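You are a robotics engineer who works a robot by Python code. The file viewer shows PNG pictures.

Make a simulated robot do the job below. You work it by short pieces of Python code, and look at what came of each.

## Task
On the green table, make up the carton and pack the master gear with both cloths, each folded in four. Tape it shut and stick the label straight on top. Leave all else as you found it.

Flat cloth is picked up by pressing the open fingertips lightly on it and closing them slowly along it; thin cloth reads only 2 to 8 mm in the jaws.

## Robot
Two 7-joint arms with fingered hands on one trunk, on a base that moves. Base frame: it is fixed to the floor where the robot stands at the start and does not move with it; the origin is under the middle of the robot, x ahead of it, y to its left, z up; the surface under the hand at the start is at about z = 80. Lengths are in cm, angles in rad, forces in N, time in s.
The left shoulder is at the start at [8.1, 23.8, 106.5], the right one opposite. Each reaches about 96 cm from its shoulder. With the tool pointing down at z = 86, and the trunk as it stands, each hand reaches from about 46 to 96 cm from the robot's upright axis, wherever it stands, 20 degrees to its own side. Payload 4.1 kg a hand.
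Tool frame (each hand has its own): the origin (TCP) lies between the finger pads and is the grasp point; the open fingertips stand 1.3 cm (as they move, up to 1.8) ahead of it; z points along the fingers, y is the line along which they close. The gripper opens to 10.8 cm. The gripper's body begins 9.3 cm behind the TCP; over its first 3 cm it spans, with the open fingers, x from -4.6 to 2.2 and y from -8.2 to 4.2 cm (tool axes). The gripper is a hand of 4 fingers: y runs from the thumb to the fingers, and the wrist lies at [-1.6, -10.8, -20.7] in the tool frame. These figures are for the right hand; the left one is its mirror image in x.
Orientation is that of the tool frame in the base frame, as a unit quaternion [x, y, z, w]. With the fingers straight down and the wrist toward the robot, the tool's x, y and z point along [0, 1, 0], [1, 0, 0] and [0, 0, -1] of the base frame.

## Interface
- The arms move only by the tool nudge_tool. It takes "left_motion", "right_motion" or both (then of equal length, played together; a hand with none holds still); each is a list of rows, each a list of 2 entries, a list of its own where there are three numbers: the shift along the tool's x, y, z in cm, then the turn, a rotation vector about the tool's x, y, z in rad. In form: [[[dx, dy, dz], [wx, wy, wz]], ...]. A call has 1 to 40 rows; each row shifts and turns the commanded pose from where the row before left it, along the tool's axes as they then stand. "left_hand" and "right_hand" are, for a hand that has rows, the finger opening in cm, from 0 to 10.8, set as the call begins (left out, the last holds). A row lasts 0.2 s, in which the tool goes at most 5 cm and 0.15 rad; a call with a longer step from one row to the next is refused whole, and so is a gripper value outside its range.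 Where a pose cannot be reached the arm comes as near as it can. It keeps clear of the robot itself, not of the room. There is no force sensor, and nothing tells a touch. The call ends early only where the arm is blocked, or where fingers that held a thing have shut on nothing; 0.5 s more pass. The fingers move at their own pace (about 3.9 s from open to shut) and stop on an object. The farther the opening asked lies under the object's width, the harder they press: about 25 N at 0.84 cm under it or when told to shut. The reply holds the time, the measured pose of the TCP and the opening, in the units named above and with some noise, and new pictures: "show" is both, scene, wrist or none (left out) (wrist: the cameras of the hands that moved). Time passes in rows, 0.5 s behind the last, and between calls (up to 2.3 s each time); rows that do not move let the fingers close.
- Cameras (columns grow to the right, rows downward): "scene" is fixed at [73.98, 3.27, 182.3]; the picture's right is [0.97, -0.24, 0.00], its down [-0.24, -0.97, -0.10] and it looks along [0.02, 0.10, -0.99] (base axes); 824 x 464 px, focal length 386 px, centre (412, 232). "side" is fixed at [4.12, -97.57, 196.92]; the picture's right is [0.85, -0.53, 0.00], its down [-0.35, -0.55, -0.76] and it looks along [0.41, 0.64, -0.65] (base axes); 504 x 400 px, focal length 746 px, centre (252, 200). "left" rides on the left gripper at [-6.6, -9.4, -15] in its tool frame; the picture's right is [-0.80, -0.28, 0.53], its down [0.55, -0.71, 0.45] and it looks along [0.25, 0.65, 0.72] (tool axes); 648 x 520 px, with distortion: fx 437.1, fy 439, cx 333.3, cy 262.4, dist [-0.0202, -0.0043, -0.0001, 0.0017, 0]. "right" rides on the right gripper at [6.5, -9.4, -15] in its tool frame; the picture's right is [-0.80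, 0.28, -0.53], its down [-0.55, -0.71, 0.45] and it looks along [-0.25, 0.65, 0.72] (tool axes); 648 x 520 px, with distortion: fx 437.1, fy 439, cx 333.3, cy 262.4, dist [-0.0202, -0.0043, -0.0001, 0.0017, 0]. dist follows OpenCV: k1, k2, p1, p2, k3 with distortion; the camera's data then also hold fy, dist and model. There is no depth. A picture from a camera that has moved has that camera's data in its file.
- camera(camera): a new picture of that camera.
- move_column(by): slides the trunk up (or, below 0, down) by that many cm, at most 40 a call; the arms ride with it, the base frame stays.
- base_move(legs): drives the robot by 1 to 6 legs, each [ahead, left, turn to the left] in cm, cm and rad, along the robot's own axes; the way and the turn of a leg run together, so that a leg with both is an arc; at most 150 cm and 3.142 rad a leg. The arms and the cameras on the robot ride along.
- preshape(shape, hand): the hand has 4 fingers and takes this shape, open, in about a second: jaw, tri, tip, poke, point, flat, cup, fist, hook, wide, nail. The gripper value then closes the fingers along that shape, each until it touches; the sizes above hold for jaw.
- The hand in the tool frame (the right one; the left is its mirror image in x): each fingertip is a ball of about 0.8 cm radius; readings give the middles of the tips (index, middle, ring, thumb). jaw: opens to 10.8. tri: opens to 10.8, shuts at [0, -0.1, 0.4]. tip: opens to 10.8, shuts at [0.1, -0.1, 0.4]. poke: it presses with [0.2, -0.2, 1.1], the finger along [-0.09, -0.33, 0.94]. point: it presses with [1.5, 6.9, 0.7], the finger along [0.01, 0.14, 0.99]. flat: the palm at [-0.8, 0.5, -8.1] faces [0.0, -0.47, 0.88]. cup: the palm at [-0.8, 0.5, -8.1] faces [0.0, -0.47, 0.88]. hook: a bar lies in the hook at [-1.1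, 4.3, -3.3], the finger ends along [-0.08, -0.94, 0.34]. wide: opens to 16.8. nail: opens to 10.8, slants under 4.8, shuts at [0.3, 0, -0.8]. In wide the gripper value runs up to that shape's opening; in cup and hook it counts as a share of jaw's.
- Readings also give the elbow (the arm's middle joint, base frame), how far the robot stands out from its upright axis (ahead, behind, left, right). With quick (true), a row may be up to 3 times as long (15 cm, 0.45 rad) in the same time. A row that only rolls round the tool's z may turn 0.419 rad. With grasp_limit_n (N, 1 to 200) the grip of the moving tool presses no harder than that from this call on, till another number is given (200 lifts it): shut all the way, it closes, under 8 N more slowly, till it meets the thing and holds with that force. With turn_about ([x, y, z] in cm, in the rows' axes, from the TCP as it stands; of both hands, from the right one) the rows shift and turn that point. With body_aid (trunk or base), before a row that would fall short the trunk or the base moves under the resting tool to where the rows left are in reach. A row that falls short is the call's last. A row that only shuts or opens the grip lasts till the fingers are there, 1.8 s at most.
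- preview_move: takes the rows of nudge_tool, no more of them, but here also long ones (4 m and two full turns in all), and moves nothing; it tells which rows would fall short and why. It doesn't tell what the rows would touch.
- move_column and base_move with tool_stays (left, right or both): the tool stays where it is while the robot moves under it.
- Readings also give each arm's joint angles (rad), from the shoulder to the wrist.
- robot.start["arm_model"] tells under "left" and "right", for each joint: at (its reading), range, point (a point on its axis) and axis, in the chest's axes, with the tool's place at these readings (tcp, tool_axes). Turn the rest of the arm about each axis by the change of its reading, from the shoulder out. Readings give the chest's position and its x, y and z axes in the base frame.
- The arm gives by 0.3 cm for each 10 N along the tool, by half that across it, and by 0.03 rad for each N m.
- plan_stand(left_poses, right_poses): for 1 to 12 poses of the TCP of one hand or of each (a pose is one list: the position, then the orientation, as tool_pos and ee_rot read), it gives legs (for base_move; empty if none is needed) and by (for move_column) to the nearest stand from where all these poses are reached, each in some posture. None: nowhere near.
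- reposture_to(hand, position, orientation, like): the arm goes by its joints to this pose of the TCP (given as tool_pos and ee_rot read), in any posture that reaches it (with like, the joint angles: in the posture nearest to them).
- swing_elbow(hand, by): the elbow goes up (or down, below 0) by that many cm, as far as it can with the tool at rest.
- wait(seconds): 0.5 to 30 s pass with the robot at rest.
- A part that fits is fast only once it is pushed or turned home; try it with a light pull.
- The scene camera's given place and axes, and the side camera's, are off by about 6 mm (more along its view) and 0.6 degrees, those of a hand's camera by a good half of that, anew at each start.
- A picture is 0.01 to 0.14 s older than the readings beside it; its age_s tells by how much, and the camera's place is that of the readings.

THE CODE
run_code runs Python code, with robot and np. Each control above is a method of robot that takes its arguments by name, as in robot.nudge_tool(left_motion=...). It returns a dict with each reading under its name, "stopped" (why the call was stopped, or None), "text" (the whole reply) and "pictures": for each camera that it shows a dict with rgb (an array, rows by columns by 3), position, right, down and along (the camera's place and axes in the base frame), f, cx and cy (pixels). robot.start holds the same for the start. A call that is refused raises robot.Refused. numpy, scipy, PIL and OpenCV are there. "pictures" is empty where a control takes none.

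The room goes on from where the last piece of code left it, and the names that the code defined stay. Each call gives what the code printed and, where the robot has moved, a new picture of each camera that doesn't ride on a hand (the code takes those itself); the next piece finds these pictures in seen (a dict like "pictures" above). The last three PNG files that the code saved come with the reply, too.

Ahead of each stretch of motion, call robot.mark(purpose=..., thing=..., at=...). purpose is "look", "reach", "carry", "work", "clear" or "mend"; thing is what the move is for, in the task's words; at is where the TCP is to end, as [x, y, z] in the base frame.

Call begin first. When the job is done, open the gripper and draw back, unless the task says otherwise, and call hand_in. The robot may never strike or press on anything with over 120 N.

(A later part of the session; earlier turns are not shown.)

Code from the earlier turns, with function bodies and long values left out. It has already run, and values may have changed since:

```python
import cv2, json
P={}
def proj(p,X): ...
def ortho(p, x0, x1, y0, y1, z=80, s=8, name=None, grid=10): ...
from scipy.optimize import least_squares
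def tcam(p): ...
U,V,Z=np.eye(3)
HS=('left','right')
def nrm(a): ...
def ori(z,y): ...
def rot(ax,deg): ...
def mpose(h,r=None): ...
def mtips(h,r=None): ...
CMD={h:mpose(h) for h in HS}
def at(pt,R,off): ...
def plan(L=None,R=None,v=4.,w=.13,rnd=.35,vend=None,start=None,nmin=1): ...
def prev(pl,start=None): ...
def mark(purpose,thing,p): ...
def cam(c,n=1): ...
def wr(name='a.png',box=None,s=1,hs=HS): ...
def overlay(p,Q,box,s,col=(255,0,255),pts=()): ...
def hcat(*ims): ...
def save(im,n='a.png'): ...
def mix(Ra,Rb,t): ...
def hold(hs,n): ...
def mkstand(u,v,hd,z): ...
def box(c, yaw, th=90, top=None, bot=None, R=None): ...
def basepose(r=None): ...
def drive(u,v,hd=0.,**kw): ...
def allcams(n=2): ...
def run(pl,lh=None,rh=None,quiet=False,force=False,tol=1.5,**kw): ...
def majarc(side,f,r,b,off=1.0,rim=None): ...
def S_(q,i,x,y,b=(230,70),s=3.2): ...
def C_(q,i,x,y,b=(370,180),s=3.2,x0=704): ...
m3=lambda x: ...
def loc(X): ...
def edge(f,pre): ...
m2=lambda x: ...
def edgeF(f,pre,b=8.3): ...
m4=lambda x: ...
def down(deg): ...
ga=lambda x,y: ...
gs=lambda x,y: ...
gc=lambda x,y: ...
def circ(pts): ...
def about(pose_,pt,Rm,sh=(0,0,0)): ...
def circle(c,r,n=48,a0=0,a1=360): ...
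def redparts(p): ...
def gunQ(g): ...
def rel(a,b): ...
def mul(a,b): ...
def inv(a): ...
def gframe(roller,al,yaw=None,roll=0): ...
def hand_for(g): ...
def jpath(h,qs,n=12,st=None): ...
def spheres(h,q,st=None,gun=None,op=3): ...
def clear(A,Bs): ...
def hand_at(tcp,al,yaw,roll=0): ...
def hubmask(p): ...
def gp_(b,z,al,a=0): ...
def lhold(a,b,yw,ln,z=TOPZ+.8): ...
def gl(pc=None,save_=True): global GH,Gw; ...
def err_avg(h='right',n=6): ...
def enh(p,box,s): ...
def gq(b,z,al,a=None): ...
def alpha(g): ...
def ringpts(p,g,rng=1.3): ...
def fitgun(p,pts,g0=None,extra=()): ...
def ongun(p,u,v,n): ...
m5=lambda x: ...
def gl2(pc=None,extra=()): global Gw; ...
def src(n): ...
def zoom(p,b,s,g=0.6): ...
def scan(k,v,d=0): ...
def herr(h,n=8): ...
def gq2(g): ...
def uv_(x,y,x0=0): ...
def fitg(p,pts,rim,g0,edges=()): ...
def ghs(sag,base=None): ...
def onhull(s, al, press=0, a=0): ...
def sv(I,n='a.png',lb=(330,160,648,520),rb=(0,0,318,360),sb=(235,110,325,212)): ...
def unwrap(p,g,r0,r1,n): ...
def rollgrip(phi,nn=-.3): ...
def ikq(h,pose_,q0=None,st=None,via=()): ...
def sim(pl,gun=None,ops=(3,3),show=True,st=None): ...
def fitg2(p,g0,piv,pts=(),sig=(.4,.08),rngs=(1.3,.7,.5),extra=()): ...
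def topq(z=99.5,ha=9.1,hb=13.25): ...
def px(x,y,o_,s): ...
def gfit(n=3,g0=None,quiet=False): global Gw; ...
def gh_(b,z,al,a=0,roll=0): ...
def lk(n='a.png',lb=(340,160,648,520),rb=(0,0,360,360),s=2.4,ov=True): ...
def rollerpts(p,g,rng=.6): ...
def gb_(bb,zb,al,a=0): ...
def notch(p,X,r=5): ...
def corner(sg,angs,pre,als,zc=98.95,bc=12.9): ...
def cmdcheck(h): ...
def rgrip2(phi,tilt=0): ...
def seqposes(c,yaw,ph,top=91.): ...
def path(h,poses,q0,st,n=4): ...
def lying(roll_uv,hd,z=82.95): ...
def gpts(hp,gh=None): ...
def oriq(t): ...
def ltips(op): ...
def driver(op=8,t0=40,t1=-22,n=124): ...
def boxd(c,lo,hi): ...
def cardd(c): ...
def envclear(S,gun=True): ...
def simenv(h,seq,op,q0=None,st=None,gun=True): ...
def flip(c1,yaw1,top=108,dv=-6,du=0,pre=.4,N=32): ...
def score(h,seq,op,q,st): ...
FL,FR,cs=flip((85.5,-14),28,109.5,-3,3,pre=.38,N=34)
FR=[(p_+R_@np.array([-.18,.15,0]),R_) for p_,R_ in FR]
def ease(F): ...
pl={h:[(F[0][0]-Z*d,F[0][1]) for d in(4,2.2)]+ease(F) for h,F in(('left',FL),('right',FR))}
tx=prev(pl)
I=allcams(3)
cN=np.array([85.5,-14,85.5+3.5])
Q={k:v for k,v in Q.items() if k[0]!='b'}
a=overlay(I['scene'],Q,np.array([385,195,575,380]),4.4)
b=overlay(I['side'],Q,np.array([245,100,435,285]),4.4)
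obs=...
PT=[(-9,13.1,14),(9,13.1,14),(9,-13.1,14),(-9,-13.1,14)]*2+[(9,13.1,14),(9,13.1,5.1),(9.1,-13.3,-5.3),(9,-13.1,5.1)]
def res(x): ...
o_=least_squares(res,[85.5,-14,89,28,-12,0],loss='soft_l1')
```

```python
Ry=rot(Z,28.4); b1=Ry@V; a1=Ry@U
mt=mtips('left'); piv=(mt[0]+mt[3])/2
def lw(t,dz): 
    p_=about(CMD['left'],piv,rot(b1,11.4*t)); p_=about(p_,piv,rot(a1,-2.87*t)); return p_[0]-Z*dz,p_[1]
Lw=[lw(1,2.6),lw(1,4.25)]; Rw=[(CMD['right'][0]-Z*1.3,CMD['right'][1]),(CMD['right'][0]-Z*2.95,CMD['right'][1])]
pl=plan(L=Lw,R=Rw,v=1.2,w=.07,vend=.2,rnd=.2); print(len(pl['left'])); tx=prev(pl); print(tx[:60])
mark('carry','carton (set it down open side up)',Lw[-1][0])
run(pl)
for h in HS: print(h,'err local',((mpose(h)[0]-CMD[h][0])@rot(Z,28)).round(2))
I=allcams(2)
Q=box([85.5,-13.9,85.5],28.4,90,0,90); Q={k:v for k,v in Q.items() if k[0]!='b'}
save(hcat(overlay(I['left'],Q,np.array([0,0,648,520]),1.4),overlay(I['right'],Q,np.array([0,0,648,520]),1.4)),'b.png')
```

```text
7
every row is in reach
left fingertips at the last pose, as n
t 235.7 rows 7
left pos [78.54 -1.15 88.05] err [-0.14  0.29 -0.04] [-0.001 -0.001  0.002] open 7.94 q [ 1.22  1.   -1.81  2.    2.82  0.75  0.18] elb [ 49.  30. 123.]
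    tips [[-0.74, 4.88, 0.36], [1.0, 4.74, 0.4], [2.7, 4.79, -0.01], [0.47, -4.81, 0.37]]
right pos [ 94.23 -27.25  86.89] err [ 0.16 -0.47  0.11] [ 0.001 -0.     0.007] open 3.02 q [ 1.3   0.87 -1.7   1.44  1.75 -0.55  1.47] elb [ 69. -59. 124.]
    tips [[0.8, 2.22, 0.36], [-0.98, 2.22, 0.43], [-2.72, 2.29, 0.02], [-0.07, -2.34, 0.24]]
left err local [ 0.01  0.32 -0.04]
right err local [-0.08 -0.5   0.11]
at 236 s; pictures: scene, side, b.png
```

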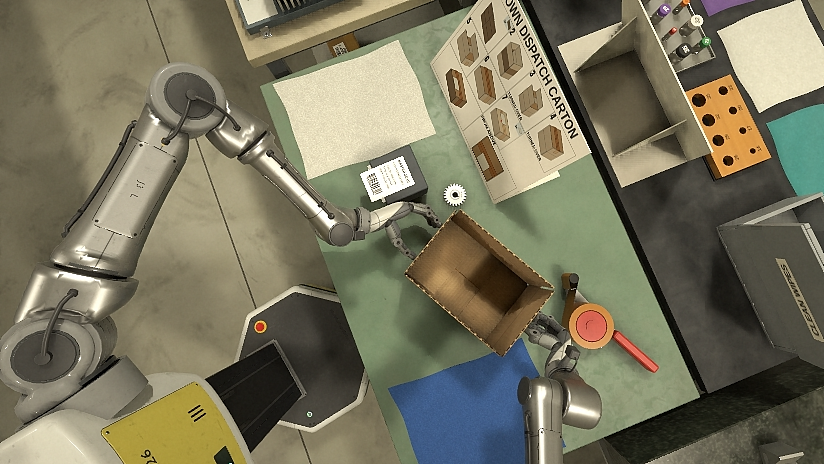

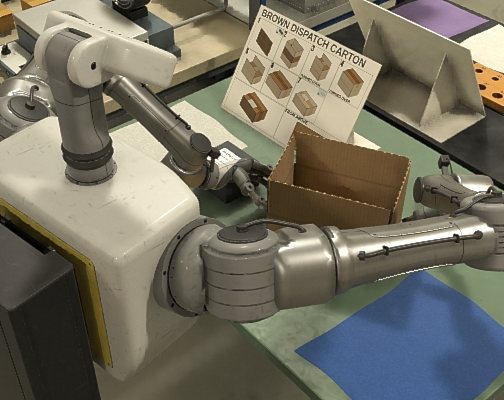

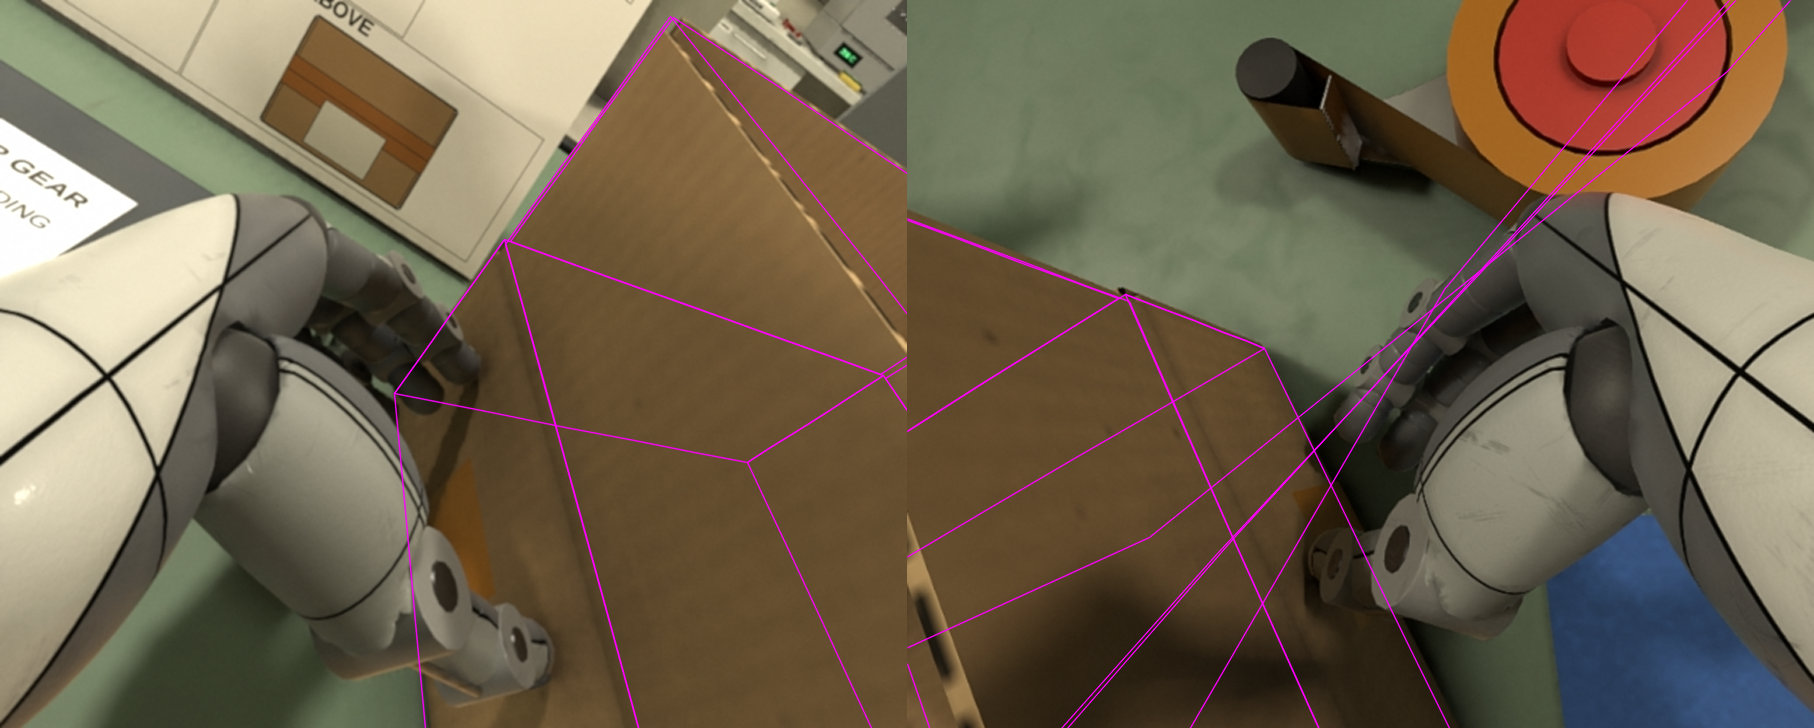

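```python
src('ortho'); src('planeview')
def cardview(p,s=30):
    o_=np.array([98.0,44,80]); e1=nrm(np.array([1.5,-42.1,0])); e2=nrm([15.5,0,26])
    xs,ys=np.meshgrid(np.arange(0,43,1/s),np.arange(31,0,-1/s)); X=o_+xs[...,None]*e1+ys[...,None]*e2
    uv=proj(p,X.reshape(-1,3)).reshape(*xs.shape,2).astype(np.float32); return cv2.remap(p['rgb'],uv[...,0],uv[...,1],cv2.INTER_CUBIC)
pP=P['left'] if 'raw' in P['left'] else tcam(P['left'])
save(hcat(zoom(P['left'],(180,0,480,220),4,1),zoom(cam('side',8),(215,10,365,145),4.6,1)[:880] if False else zoom(P['left'],(180,0,480,220),4,1)[:, :10]),'a.png')
save(zoom(cam('side',10),(215,10,365,145),8,1),'b.png')
```

```text
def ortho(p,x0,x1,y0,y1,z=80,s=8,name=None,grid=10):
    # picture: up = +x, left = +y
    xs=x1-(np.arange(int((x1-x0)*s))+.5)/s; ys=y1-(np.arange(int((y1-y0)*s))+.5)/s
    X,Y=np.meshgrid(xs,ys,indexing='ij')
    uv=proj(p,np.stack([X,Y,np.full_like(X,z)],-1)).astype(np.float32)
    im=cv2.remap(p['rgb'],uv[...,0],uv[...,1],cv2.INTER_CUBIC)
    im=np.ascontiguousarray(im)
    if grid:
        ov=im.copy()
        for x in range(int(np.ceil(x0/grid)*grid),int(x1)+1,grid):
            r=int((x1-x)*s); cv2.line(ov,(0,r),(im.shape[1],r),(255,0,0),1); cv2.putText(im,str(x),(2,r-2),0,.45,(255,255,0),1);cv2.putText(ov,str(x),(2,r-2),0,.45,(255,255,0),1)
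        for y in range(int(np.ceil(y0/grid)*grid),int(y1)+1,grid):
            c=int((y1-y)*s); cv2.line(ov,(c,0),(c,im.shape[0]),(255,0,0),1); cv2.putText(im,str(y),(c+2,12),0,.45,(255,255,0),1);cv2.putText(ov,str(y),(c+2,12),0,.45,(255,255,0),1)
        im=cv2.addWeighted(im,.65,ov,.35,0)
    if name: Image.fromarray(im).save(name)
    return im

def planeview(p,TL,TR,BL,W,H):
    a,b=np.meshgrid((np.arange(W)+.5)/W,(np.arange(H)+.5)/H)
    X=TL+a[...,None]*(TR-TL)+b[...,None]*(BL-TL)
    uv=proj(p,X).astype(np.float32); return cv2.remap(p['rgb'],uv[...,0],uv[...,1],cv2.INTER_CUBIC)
at 236 s; pictures: a.png, b.png
```

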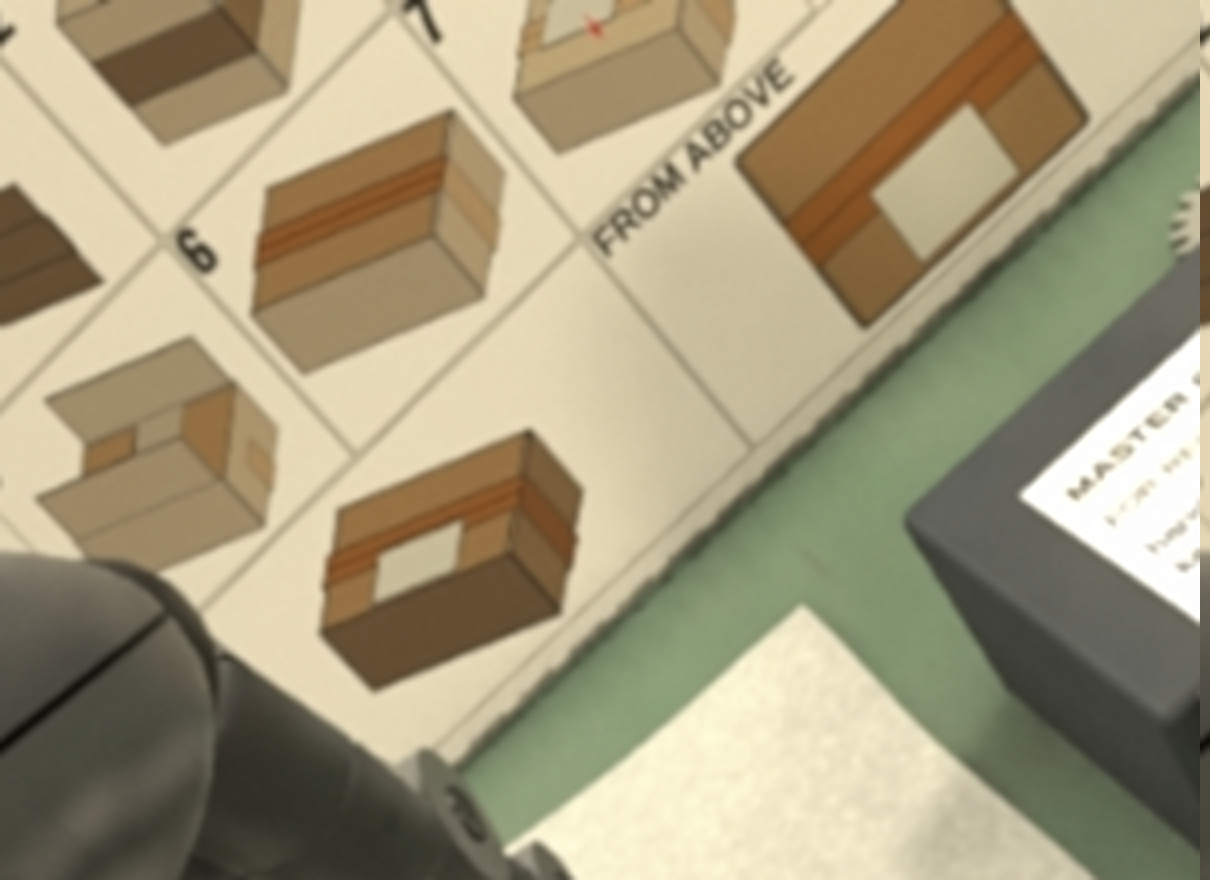

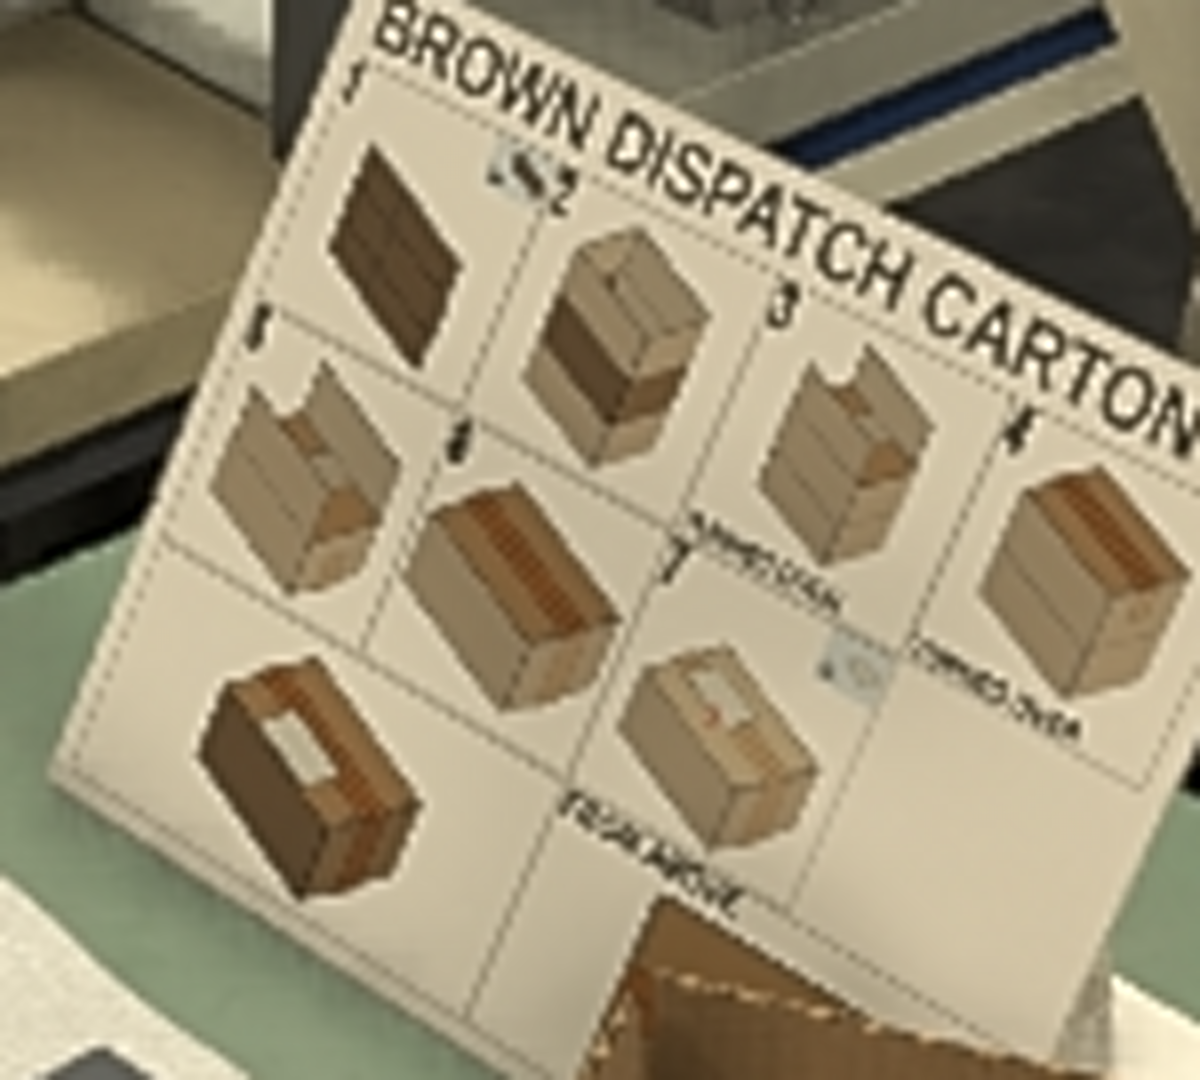

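```python
ps=cam('scene',6); pd=cam('side',6)
a=ortho(ps,50,100,20,58,80.2,s=16,grid=5); b=ortho(ps,50,100,-66,-28,80.2,s=16,grid=5); c_=ortho(pd,50,100,-66,-28,80.2,s=16,grid=5)
save(hcat(a,b,c_))
```

```text
at 236 s; pictures: a.png
```

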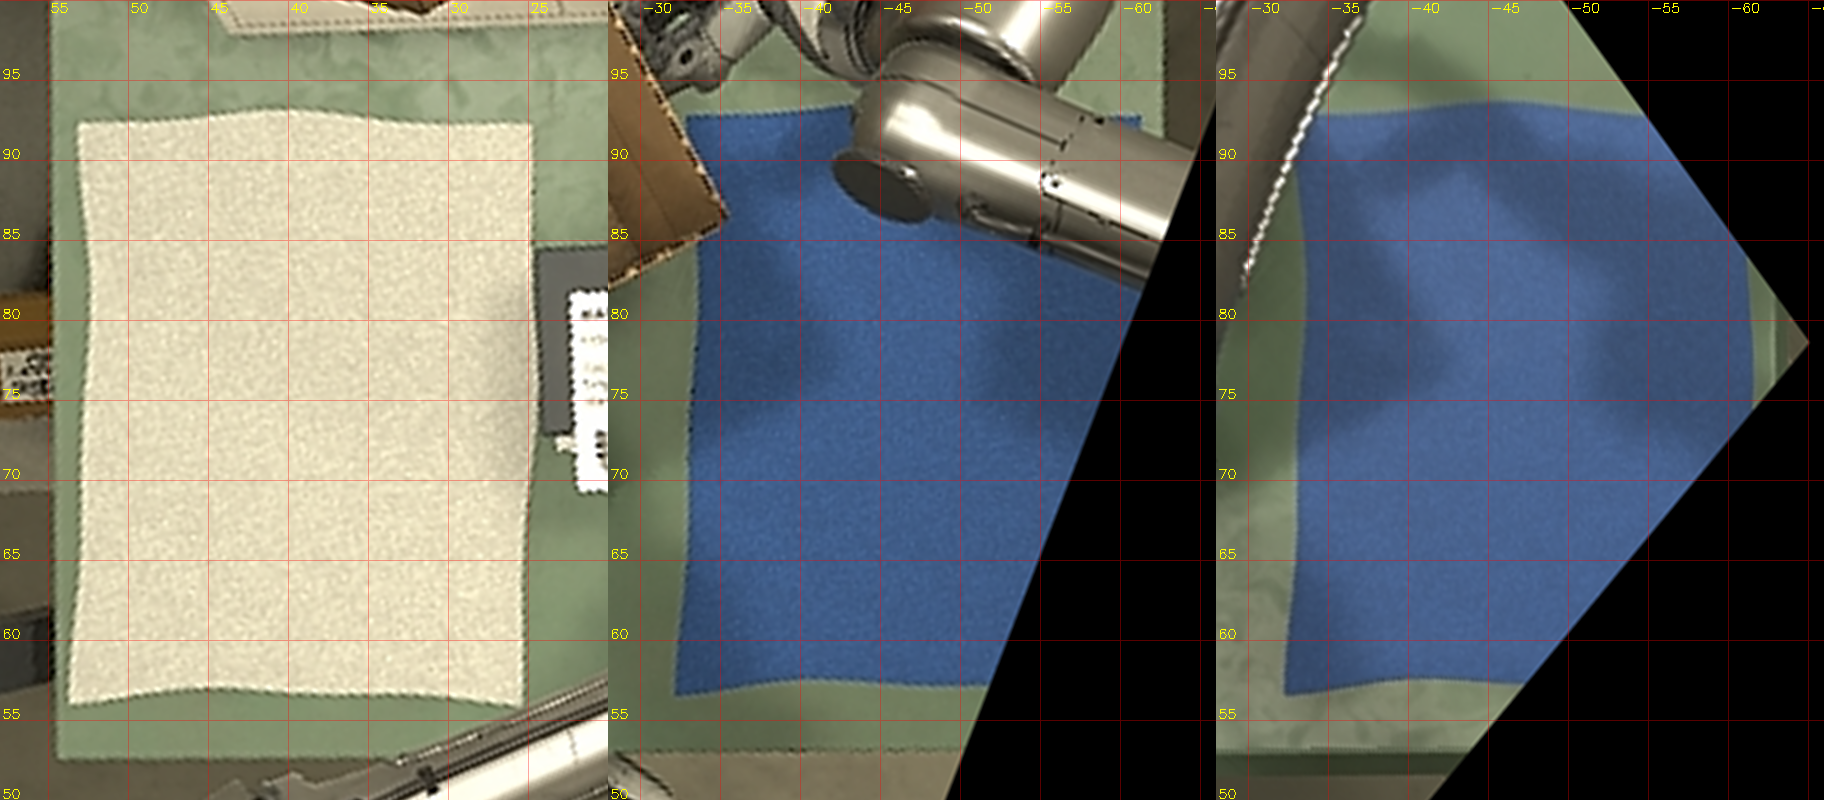

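```python
BC_=np.array([85.5,-13.9]); YAW=28.4; A_=rot(Z,YAW)@U; B_=rot(Z,YAW)@V
CT=99.6
def cartd(c,inside=False):
    l=(c-[*BC_,0])@rot(Z,YAW)
    return boxd(l,[-9.3,-13.5,80],[9.3,13.5,CT])
_env0=envclear
def envclear(S,gun=True):
    o_=_env0(S,gun); v=min((cartd(c)-r,n) for c,r,n in S); o_['carton']=(round(float(v[0]),1),v[1]); return o_
def dn_(yaw,t=.7): return ori(-Z,rot(Z,yaw)@U)@rot(U,-t)
R_=dn_(90); print('tips z',(np.array([[0,4.3,.42],[0,-4.3,.28]])@R_.T)[:,2])
PL=at([64.5,-46.9,84],dn_(-90),[.4,0,0]); PR=at([86,-47.3,84],dn_(90),[-.4,0,0])
cl,cr=CMD['left'],CMD['right']
Lw=[(cl[0]+B_*2.2+Z*.8,cl[1]),(np.array([69,3.5,96.]),mix(cl[1],PL[1],.2)),(np.array([60,-8,99.]),mix(cl[1],PL[1],.55)),(np.array([60,-28,95.]),mix(cl[1],PL[1],.9)),(PL[0]+[-.5,3,3.5],PL[1]),PL]
Rw=[(cr[0]-B_*2+Z*.8,cr[1]),(cr[0]-B_*6+Z*4,mix(cr[1],PR[1],.15)),(np.array([94,-40,91.5]),mix(cr[1],PR[1],.5)),(np.array([89,-45.5,90.]),mix(cr[1],PR[1],.85)),(PR[0]+[.3,0,3],PR[1]),PR]
pl=plan(L=Lw,R=Rw,v=4.6,w=.14); print(len(pl['left']))
qL=simenv('left',pl['left'][2:],8); qR=simenv('right',pl['right'][2:],6); print(sim(pl,None,(7,7),False)); print(prev(pl)[:80])
```

```text
tips z [-0.36743555 -0.33251221]
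22
left err 0.0 margin (0.06, 4, 7) {'disp': (4.3, 'fing', 0), 'card': (23.4, 'fing', 0), 'table': (2.5, 'thumb', 19), 'gun': (33.7, 'wrist', 19), 'carton': (2.0, 'fing', 6)} q [ 2.02 -0.27 -2.19  1.54  2.3   0.16 -0.19]
right err 0.0 margin (0.92, 4, 17) {'disp': (40.7, 'thumb', 0), 'card': (30.4, 'fing', 0), 'table': (2.6, 'thumb', 19), 'gun': (0.6, 'fing', 0), 'carton': (3.4, 'thumb', 0)} q [ 0.65  1.07 -0.78  1.57  1.79 -1.07 -1.06]
(11.9, 'hand', 'cam')
left hand would fall short: row 18, 19, 20, 21, 22 (row 18: the arm would meet t
at 236 s; pictures: scene, side
```

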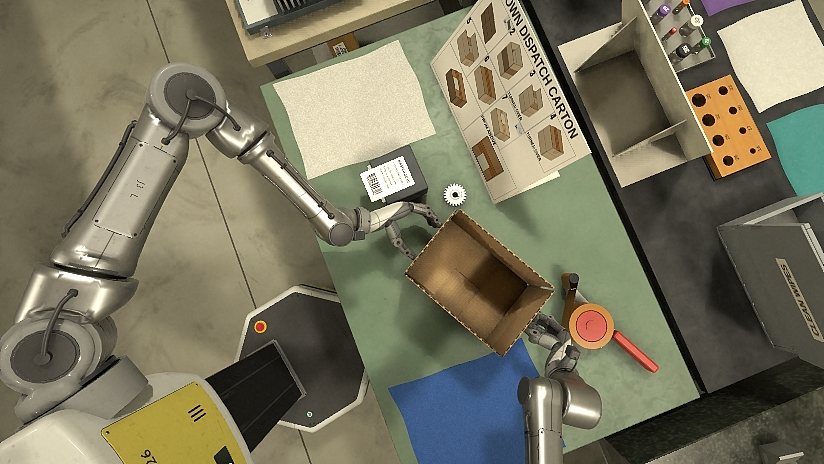

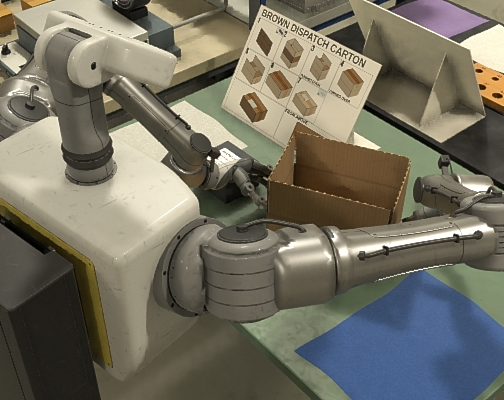

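```python
def ride(pose_,u,v,hd):
    u0,v0,h0=basepose(); R=rot(Z,hd-np.degrees(h0)); return np.array([u,v,0])+R@(pose_[0]-[u0,v0,0]),R@pose_[1]
NB=(16,-42,0)
Lw=[(cl[0]+B_*2.2+Z*.8,cl[1]),(np.array([73,4,96.]),mix(cl[1],PL[1],.2)),(np.array([70,2,105.]),mix(cl[1],rot(Z,10)@PL[1],.6))]
Rw=[(cr[0]-B_*2+Z*.8,cr[1]),(cr[0]-B_*5+Z*4,mix(cr[1],PR[1],.12)),(np.array([96,-32.5,96.]),mix(cr[1],rot(Z,10)@PR[1],.45))]
pl=plan(L=Lw,R=Rw,v=4.6,w=.14); print(len(pl['left']))
qL=simenv('left',pl['left'][2:],8); qR=simenv('right',pl['right'][2:],6); print(prev(pl)[:80])
st=mkstand(NB[0]+.5,NB[1],NB[2],126); s2={'left':ride(Lw[-1],*NB),'right':ride(Rw[-1],*NB)}; print(s2['left'][0],s2['right'][0])
print('ride',[envclear(spheres(h,q,mkstand(20.2+t*(NB[0]-19.7),-23.8+t*(NB[1]+23.8),10*(1-t),126),op=7))['carton'] for t in(0,.3,.6,1) for h,q in(('left',qL),('right',qR))])
pl2=plan(L=[(np.array([63,-38,99.]),mix(s2['left'][1],PL[1],.7)),(PL[0]+[0,1,4],PL[1]),PL],R=[(np.array([88,-55,92.]),mix(s2['right'][1],PR[1],.7)),(PR[0]+[0,-1,3],PR[1]),PR],v=4.6,w=.14,start=s2)
print(len(pl2['left'])); simenv('left',pl2['left'],7,qL,st); simenv('right',pl2['right'],7,qR,st)
```

```text
12
left err 0.0 margin (0.25, 5, 0) {'disp': (4.0, 'fing', 0), 'card': (21.0, 'fing', 0), 'table': (9.4, 'fing', 0), 'gun': (33.4, 'fing', 0), 'carton': (3.5, 'fing', 0)} q [ 1.3   1.43 -1.47  2.22  1.94 -0.3   0.05]
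right err 0.0 margin (0.99, 6, 9) {'disp': (39.9, 'thumb', 0), 'card': (30.0, 'fing', 0), 'table': (4.7, 'fing', 0), 'gun': (1.0, 'fing', 1), 'carton': (2.6, 'thumb', 0)} q [ 1.11  0.89 -1.05  1.27  1.82 -1.02  0.17]
every row is in reach
left fingertips at the last pose, as now bent (base frame)
[ 69.96461888 -25.31136687 105.        ] [ 89.59050801 -63.79609729  96.        ]
ride [(6.1, 'fing'), (5.3, 'fing'), (4.3, 'fing'), (13.0, 'fing'), (4.4, 'fing'), (20.5, 'fing'), (7.4, 'fing'), (31.2, 'fing')]
12
left err 0.0 margin (0.19, 4, 5) {'disp': (26.6, 'upper', 11), 'card': (41.7, 'wrist', 0), 'table': (2.5, 'thumb', 11), 'gun': (32.2, 'fing', 0), 'carton': (7.6, 'fing', 0)} q [ 1.1   0.65 -1.57  1.98  1.04 -0.64  0.09]
right err 0.0 margin (0.87, 6, 6) {'disp': (50.9, 'fing', 11), 'card': (43.7, 'fing', 11), 'table': (2.5, 'thumb', 11), 'gun': (12.9, 'fing', 8), 'carton': (10.3, 'fing', 11)} q [ 1.01  0.49 -0.98  1.2   1.6  -1.09 -0.92]
at 236 s; pictures: scene, side
```

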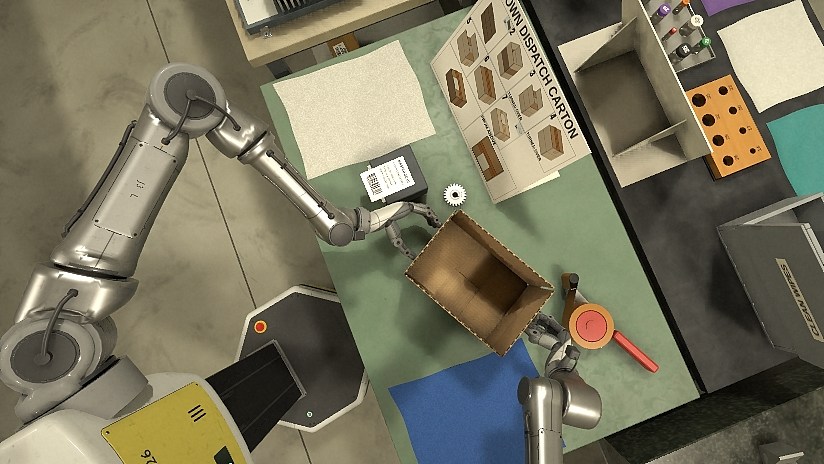

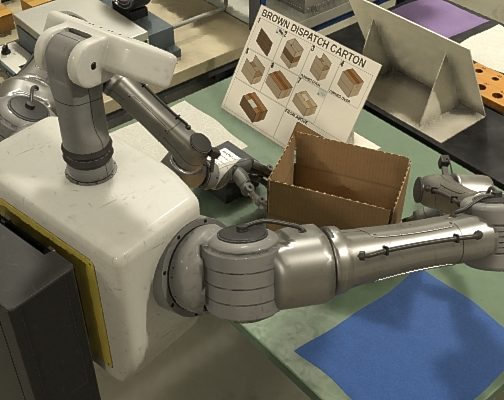

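```python
NB=(13,-41,0)
Rw=[(cr[0]-B_*1.8+Z*.8,cr[1]),(cr[0]-B_*4+Z*5,mix(cr[1],PR[1],.12)),(np.array([96,-32,96.]),mix(cr[1],rot(Z,10)@PR[1],.45))]
pl=plan(L=Lw,R=Rw,v=4.4,w=.14)
mark('clear','carton',Lw[-1][0])
run(pl)
mark('reach','blue cloth',PL[0])
drive(*NB)
s2=CMD
pl2=plan(L=[(np.array([63,-38,98.]),mix(s2['left'][1],PL[1],.7)),(PL[0]+[0,1,4],PL[1]),PL],R=[(np.array([86.5,-55,92.]),mix(s2['right'][1],PR[1],.7)),(PR[0]+[0,-1,3],PR[1]),PR],v=4.6,w=.14)
simenv('left',pl2['left'],7); simenv('right',pl2['right'],7); print(sim(pl2,None,(7,7),False)); tx=prev(pl2); print(tx[:200])
```

```text
t 238.7 rows 12
left pos [ 69.99   2.11 104.96] err [-0.01  0.11 -0.04] [-0.005 -0.001 -0.004] open 8.06 q [ 1.5   1.43 -1.69  2.21  2.18 -0.23 -0.14] elb [ 38.  36. 136.]
    tips [[-0.85, 4.67, 0.51], [0.99, 4.82, 0.32], [2.7, 4.79, -0.01], [0.47, -4.81, 0.37]]
right pos [ 95.93 -32.02  96.09] err [-0.07 -0.02  0.09] [-0.     0.004  0.001] open 2.98 q [ 1.23  0.93 -1.28  1.28  1.99 -0.9   0.13] elb [ 68. -62. 124.]
    tips [[0.8, 2.22, 0.36], [-0.98, 2.22, 0.43], [-2.72, 2.29, 0.02], [-0.07, -2.36, 0.22]]
base [ 13.317 -41.086   0.   ] None t 240.8
left pos [ 66.71 -24.48 105.02] err [ 0.    0.1  -0.03] [-0.006 -0.001 -0.005] open 8.06 q [ 1.5   1.43 -1.69  2.21  2.17 -0.23 -0.14] elb [ 41.  15. 136.]
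    tips [[-0.85, 4.67, 0.51], [0.99, 4.82, 0.32], [2.7, 4.79, -0.01], [0.47, -4.81, 0.37]]
right pos [ 86.26 -62.67  96.11] err [-0.07 -0.06  0.09] [ 0.     0.003 -0.002] open 2.98 q [ 1.23  0.93 -1.28  1.29  1.99 -0.9   0.13] elb [ 53. -87. 124.]
    tips [[0.8, 2.22, 0.36], [-0.98, 2.22, 0.43], [-2.72, 2.29, 0.02], [-0.07, -2.36, 0.22]]
left err 0.0 margin (0.26, 4, 3) {'disp': (30.5, 'wrist', 0), 'card': (43.8, 'hand', 0), 'table': (2.5, 'thumb', 11), 'gun': (33.7, 'wrist', 11), 'carton': (9.6, 'fing', 0)} q [ 1.24  0.62 -1.68  1.89  1.15 -0.52  0.06]
right err 0.0 margin (0.84, 2, 11) {'disp': (50.9, 'fing', 11), 'card': (43.7, 'fing', 11), 'table': (2.5, 'thumb', 11), 'gun': (12.9, 'fing', 11), 'carton': (10.3, 'fing', 11)} q [ 1.08  0.44 -0.98  1.    1.68 -1.11 -1.04]
(12.0, 'hand', 'cam')
every row is in reach
left fingertips at the last pose, as now bent (base frame): [[69.5, -42.8, 83.8], [71.3, -42.7, 83.8], [73.0, -42.4, 84.2], [69.6, -33.2, 83.7]]
right fingertips at the last pose
at 241 s; pictures: scene, side
```

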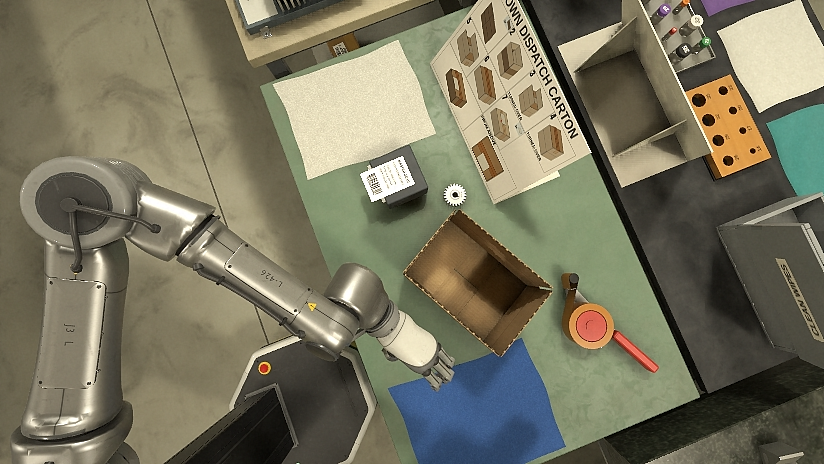

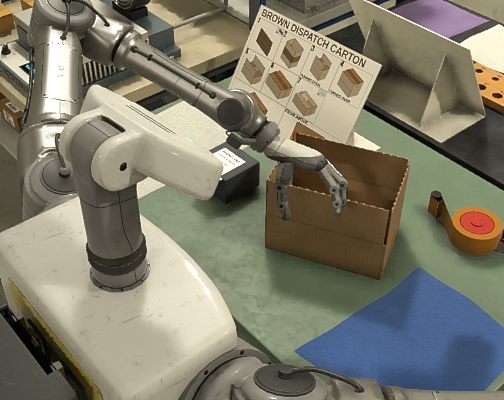

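```python
IA=allcams(2)
mark('reach','blue cloth',PL[0])
run(pl2,lh=7,rh=7)
IB=allcams(2)
CB=np.array([[92.8,-32.9,80.2],[92.7,-61.3,80.2],[56.5,-60.6,80.2],[56.5,-32.2,80.2]])
f=np.array([0,0,648,520])
save(np.vstack([hcat(overlay(IA['left'],{'c':CB},f,1.3),overlay(IA['right'],{'c':CB},f,1.3)),hcat(overlay(IB['left'],{'c':CB},f,1.3),overlay(IB['right'],{'c':CB},f,1.3))]))
```

```text
t 244.1 rows 12
left pos [ 64.14 -46.88  84.12] err [0.04 0.02 0.12] [-0.008 -0.001 -0.004] open 7.0 q [ 1.87  0.28 -2.37  1.87  2.17  0.26 -0.4 ] elb [ 59. -23. 136.]
    tips [[-0.82, 4.18, 0.37], [1.01, 4.24, 0.48], [2.7, 4.33, 0.02], [0.54, -4.36, 0.33]]
right pos [ 85.66 -47.19  84.11] err [0.06 0.11 0.11] [ 0.     0.003 -0.002] open 7.22 q [ 1.16  0.5  -1.18  1.03  1.86 -1.   -1.05] elb [ 57. -73. 115.]
    tips [[0.83, 4.22, 0.46], [-0.96, 4.14, 0.5], [-2.71, 4.28, -0.04], [-0.48, -4.32, 0.31]]
at 244 s; pictures: scene, side, a.png
```

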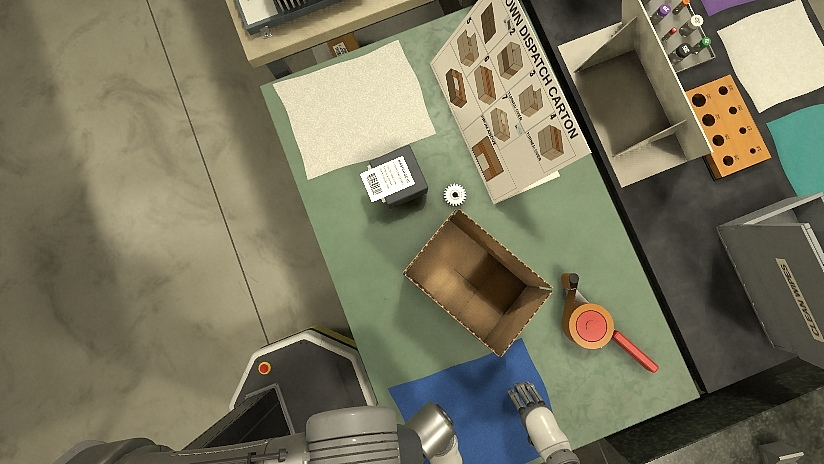

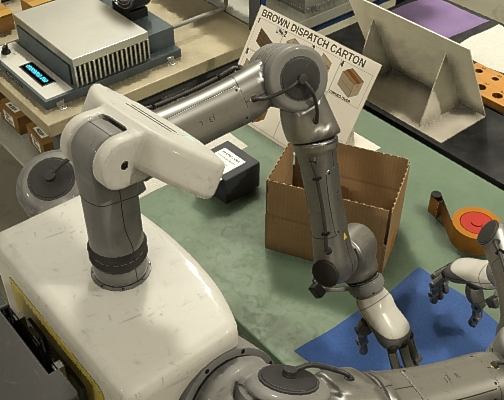

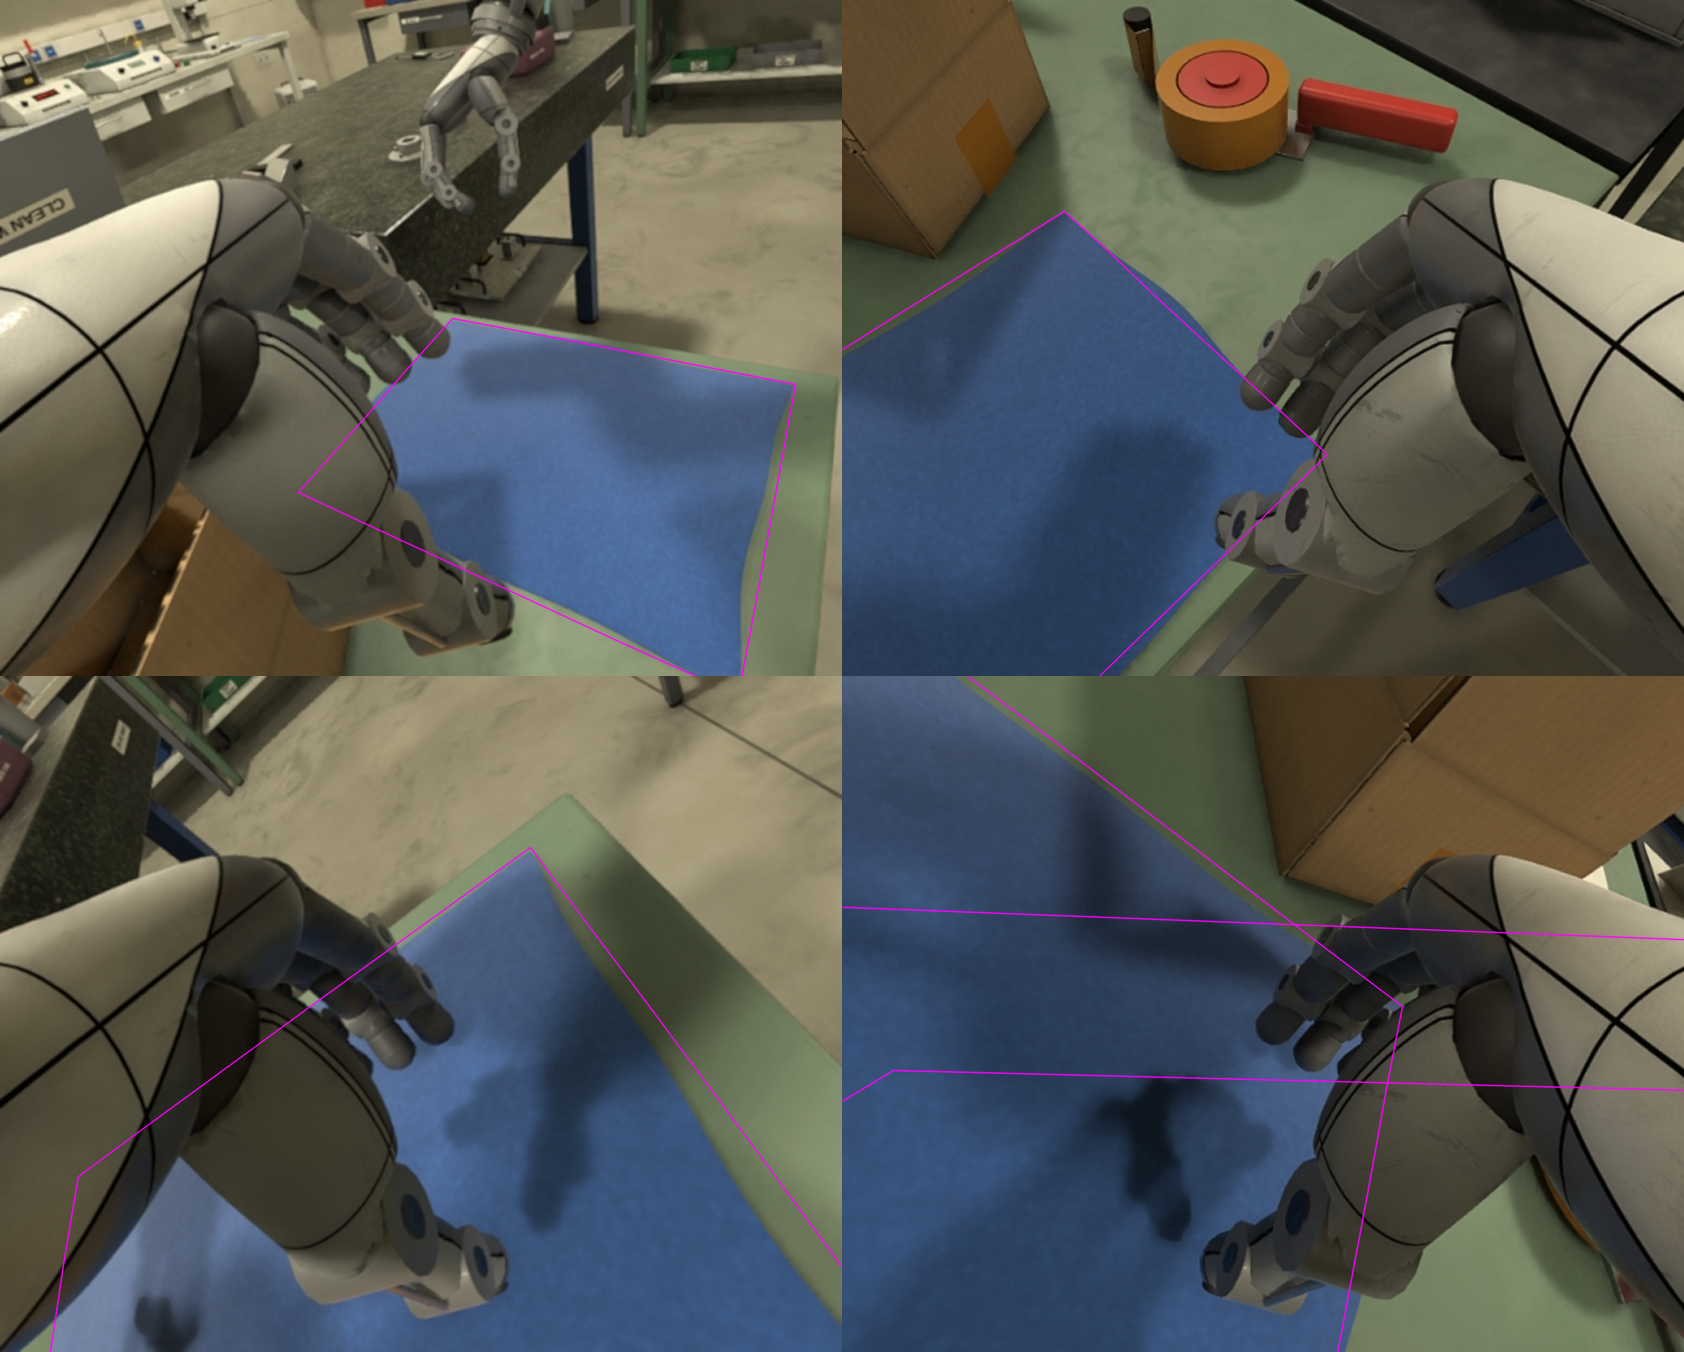

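```python
def setz(h,z): return (np.array([*CMD[h][0][:2],z]),CMD[h][1])
mark('reach','blue cloth',setz('left',81.15)[0])
run(plan(L=[setz('left',81.15)],R=[setz('right',81.15)],v=1.3,vend=.15))
for h in HS: print(h,(mtips(h)[:,2]-.8).round(2))
I=wr(s=1)
```

```text
t 245.6 rows 5
left pos [ 64.1  -46.92  81.29] err [ 0.   -0.02  0.14] [-0.006 -0.001 -0.004] open 7.0 q [ 1.81  0.24 -2.39  1.82  2.16  0.28 -0.41] elb [ 60. -24. 134.]
    tips [[-0.82, 4.18, 0.37], [1.01, 4.24, 0.48], [2.7, 4.33, 0.02], [0.54, -4.36, 0.33]]
right pos [ 85.67 -47.29  81.35] err [0.07 0.01 0.2 ] [-0.     0.001 -0.002] open 7.26 q [ 1.13  0.45 -1.17  0.94  1.85 -1.   -1.12] elb [ 57. -72. 113.]
    tips [[0.83, 4.22, 0.46], [-0.96, 4.14, 0.5], [-2.71, 4.28, -0.04], [-0.48, -4.32, 0.31]]
left [80.19 80.09 80.55 80.08]
right [80.14 80.1  80.64 80.19]
at 246 s; pictures: scene, side, a.png
```

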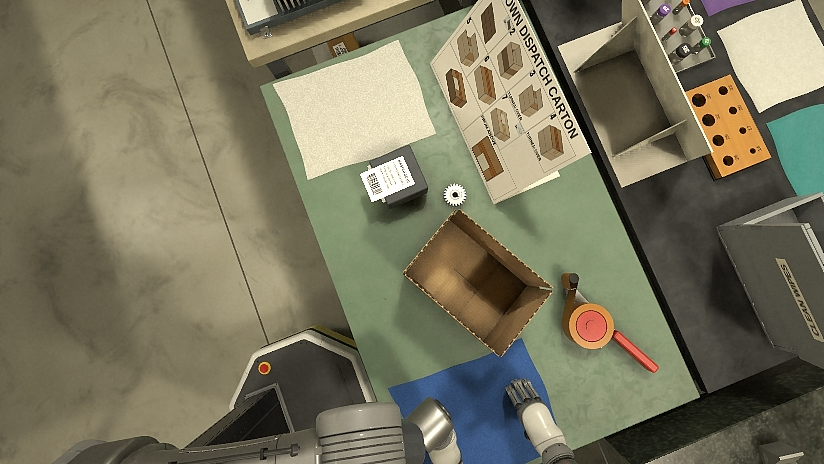

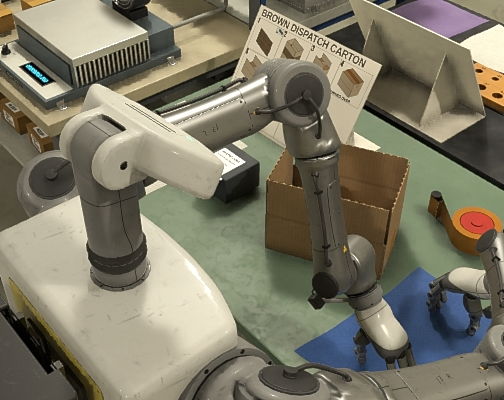

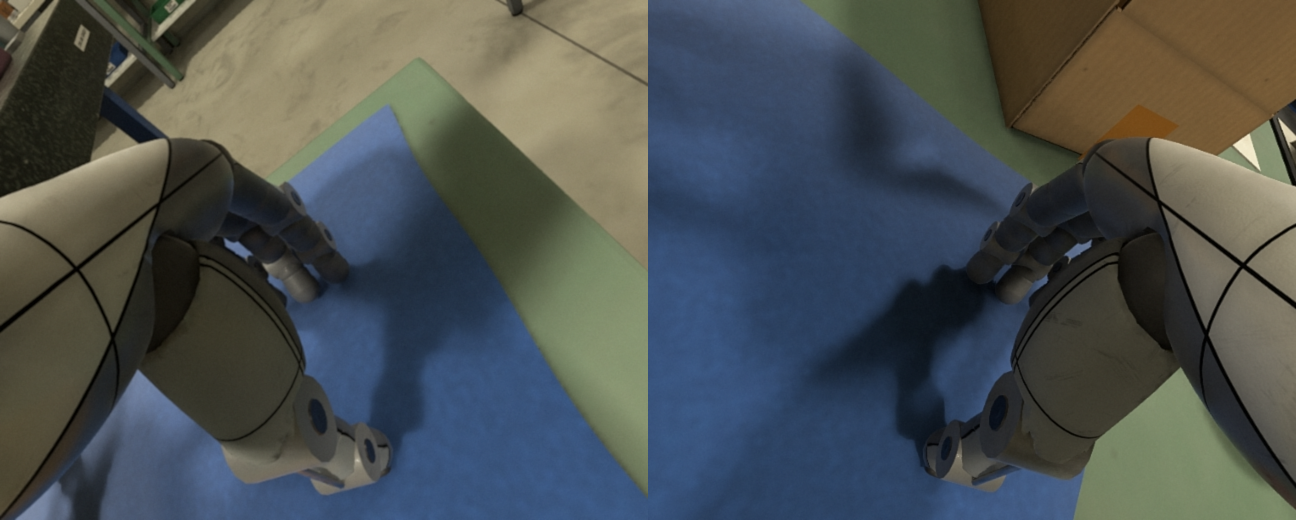

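```python
mark('reach','blue cloth (pinch it)',setz('left',80.95)[0])
run({'left':[setz('left',80.95)],'right':[setz('right',81.05)]},quiet=True)
run(hold(HS,1),lh=0,rh=0,grasp_limit_n=12)
I=wr(s=1)
```

```text
STOPPED stopped in row 1 (right hand): the held thing left the tool; the commanded pose is now the measured one
time_s: 246.8
left_tool_pos: [69.74, -38.07, 81.28]
left_ee_rot: [0.998, 0.063, 0.002, 0.007]
left_opening: 6.98
left_shape: jaw
left_fingertips: [[-0.82, 4.18, 0.37], [1.05, 4.2, 0.33], [2.7, 4.33, 0.02], [0.54, -4.36, 0.33]]
left_joint angles: [1.815, 0.241, -2.395, 1.82, 2.166, 0.278, -0.41]
left_elbow: [62.3, -16.1, 133.9]
right_tool_pos: [91.11, -35.55, 81.27]
right_ee_rot: [-0.065, 0.998, 0.006, -0.002]
right_opening: 7.3
right_shape: wide
right_fingertips: [[0.85, 4.22, 0.43], [-0.88, 4.39, 0.44], [-2.71, 4.28, -0.04], [-0.4, -4.77, 0.24]]
right_joint angles: [1.127, 0.447, -1.168, 0.94
left pos [ 64.13 -46.9   81.28] err [ 0.03 -0.    0.33] [-0.002 -0.003 -0.006] open 6.98 q [ 1.82  0.24 -2.4   1.82  2.17  0.28 -0.41] elb [ 60. -24. 134.]
    tips [[-0.82, 4.18, 0.37], [1.05, 4.2, 0.33], [2.7, 4.33, 0.02], [0.54, -4.36, 0.33]]
right pos [ 85.65 -47.21  81.27] err [0.05 0.09 0.22] [ 0.     0.003 -0.002] open 7.3 q [ 1.13  0.45 -1.17  0.95  1.85 -1.   -1.11] elb [ 57. -72. 113.]
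    tips [[0.85, 4.22, 0.43], [-0.88, 4.39, 0.44], [-2.71, 4.28, -0.04], [-0.4, -4.77, 0.24]]
Traceback (most recent call last):
  File "code167", line 3, in <module>
    run({'left':[setz('left',80.95)],'right':[setz('right',81.05)]},quiet=True)
    ~~~^^^^^^^^^^^^^^^^^^^^^^^^^^^^^^^^^^^^^^^^^^^^^^^^^^^^^^^^^^^^^^^^^^^^^^^^
  File "code43", line 11, in run
    r=_run(pl,lh,rh,quiet,**kw)
  File "code9", line 70, in run
    raise RuntimeError('stopped')
RuntimeError: stopped
at 247 s; pictures: scene, side
```

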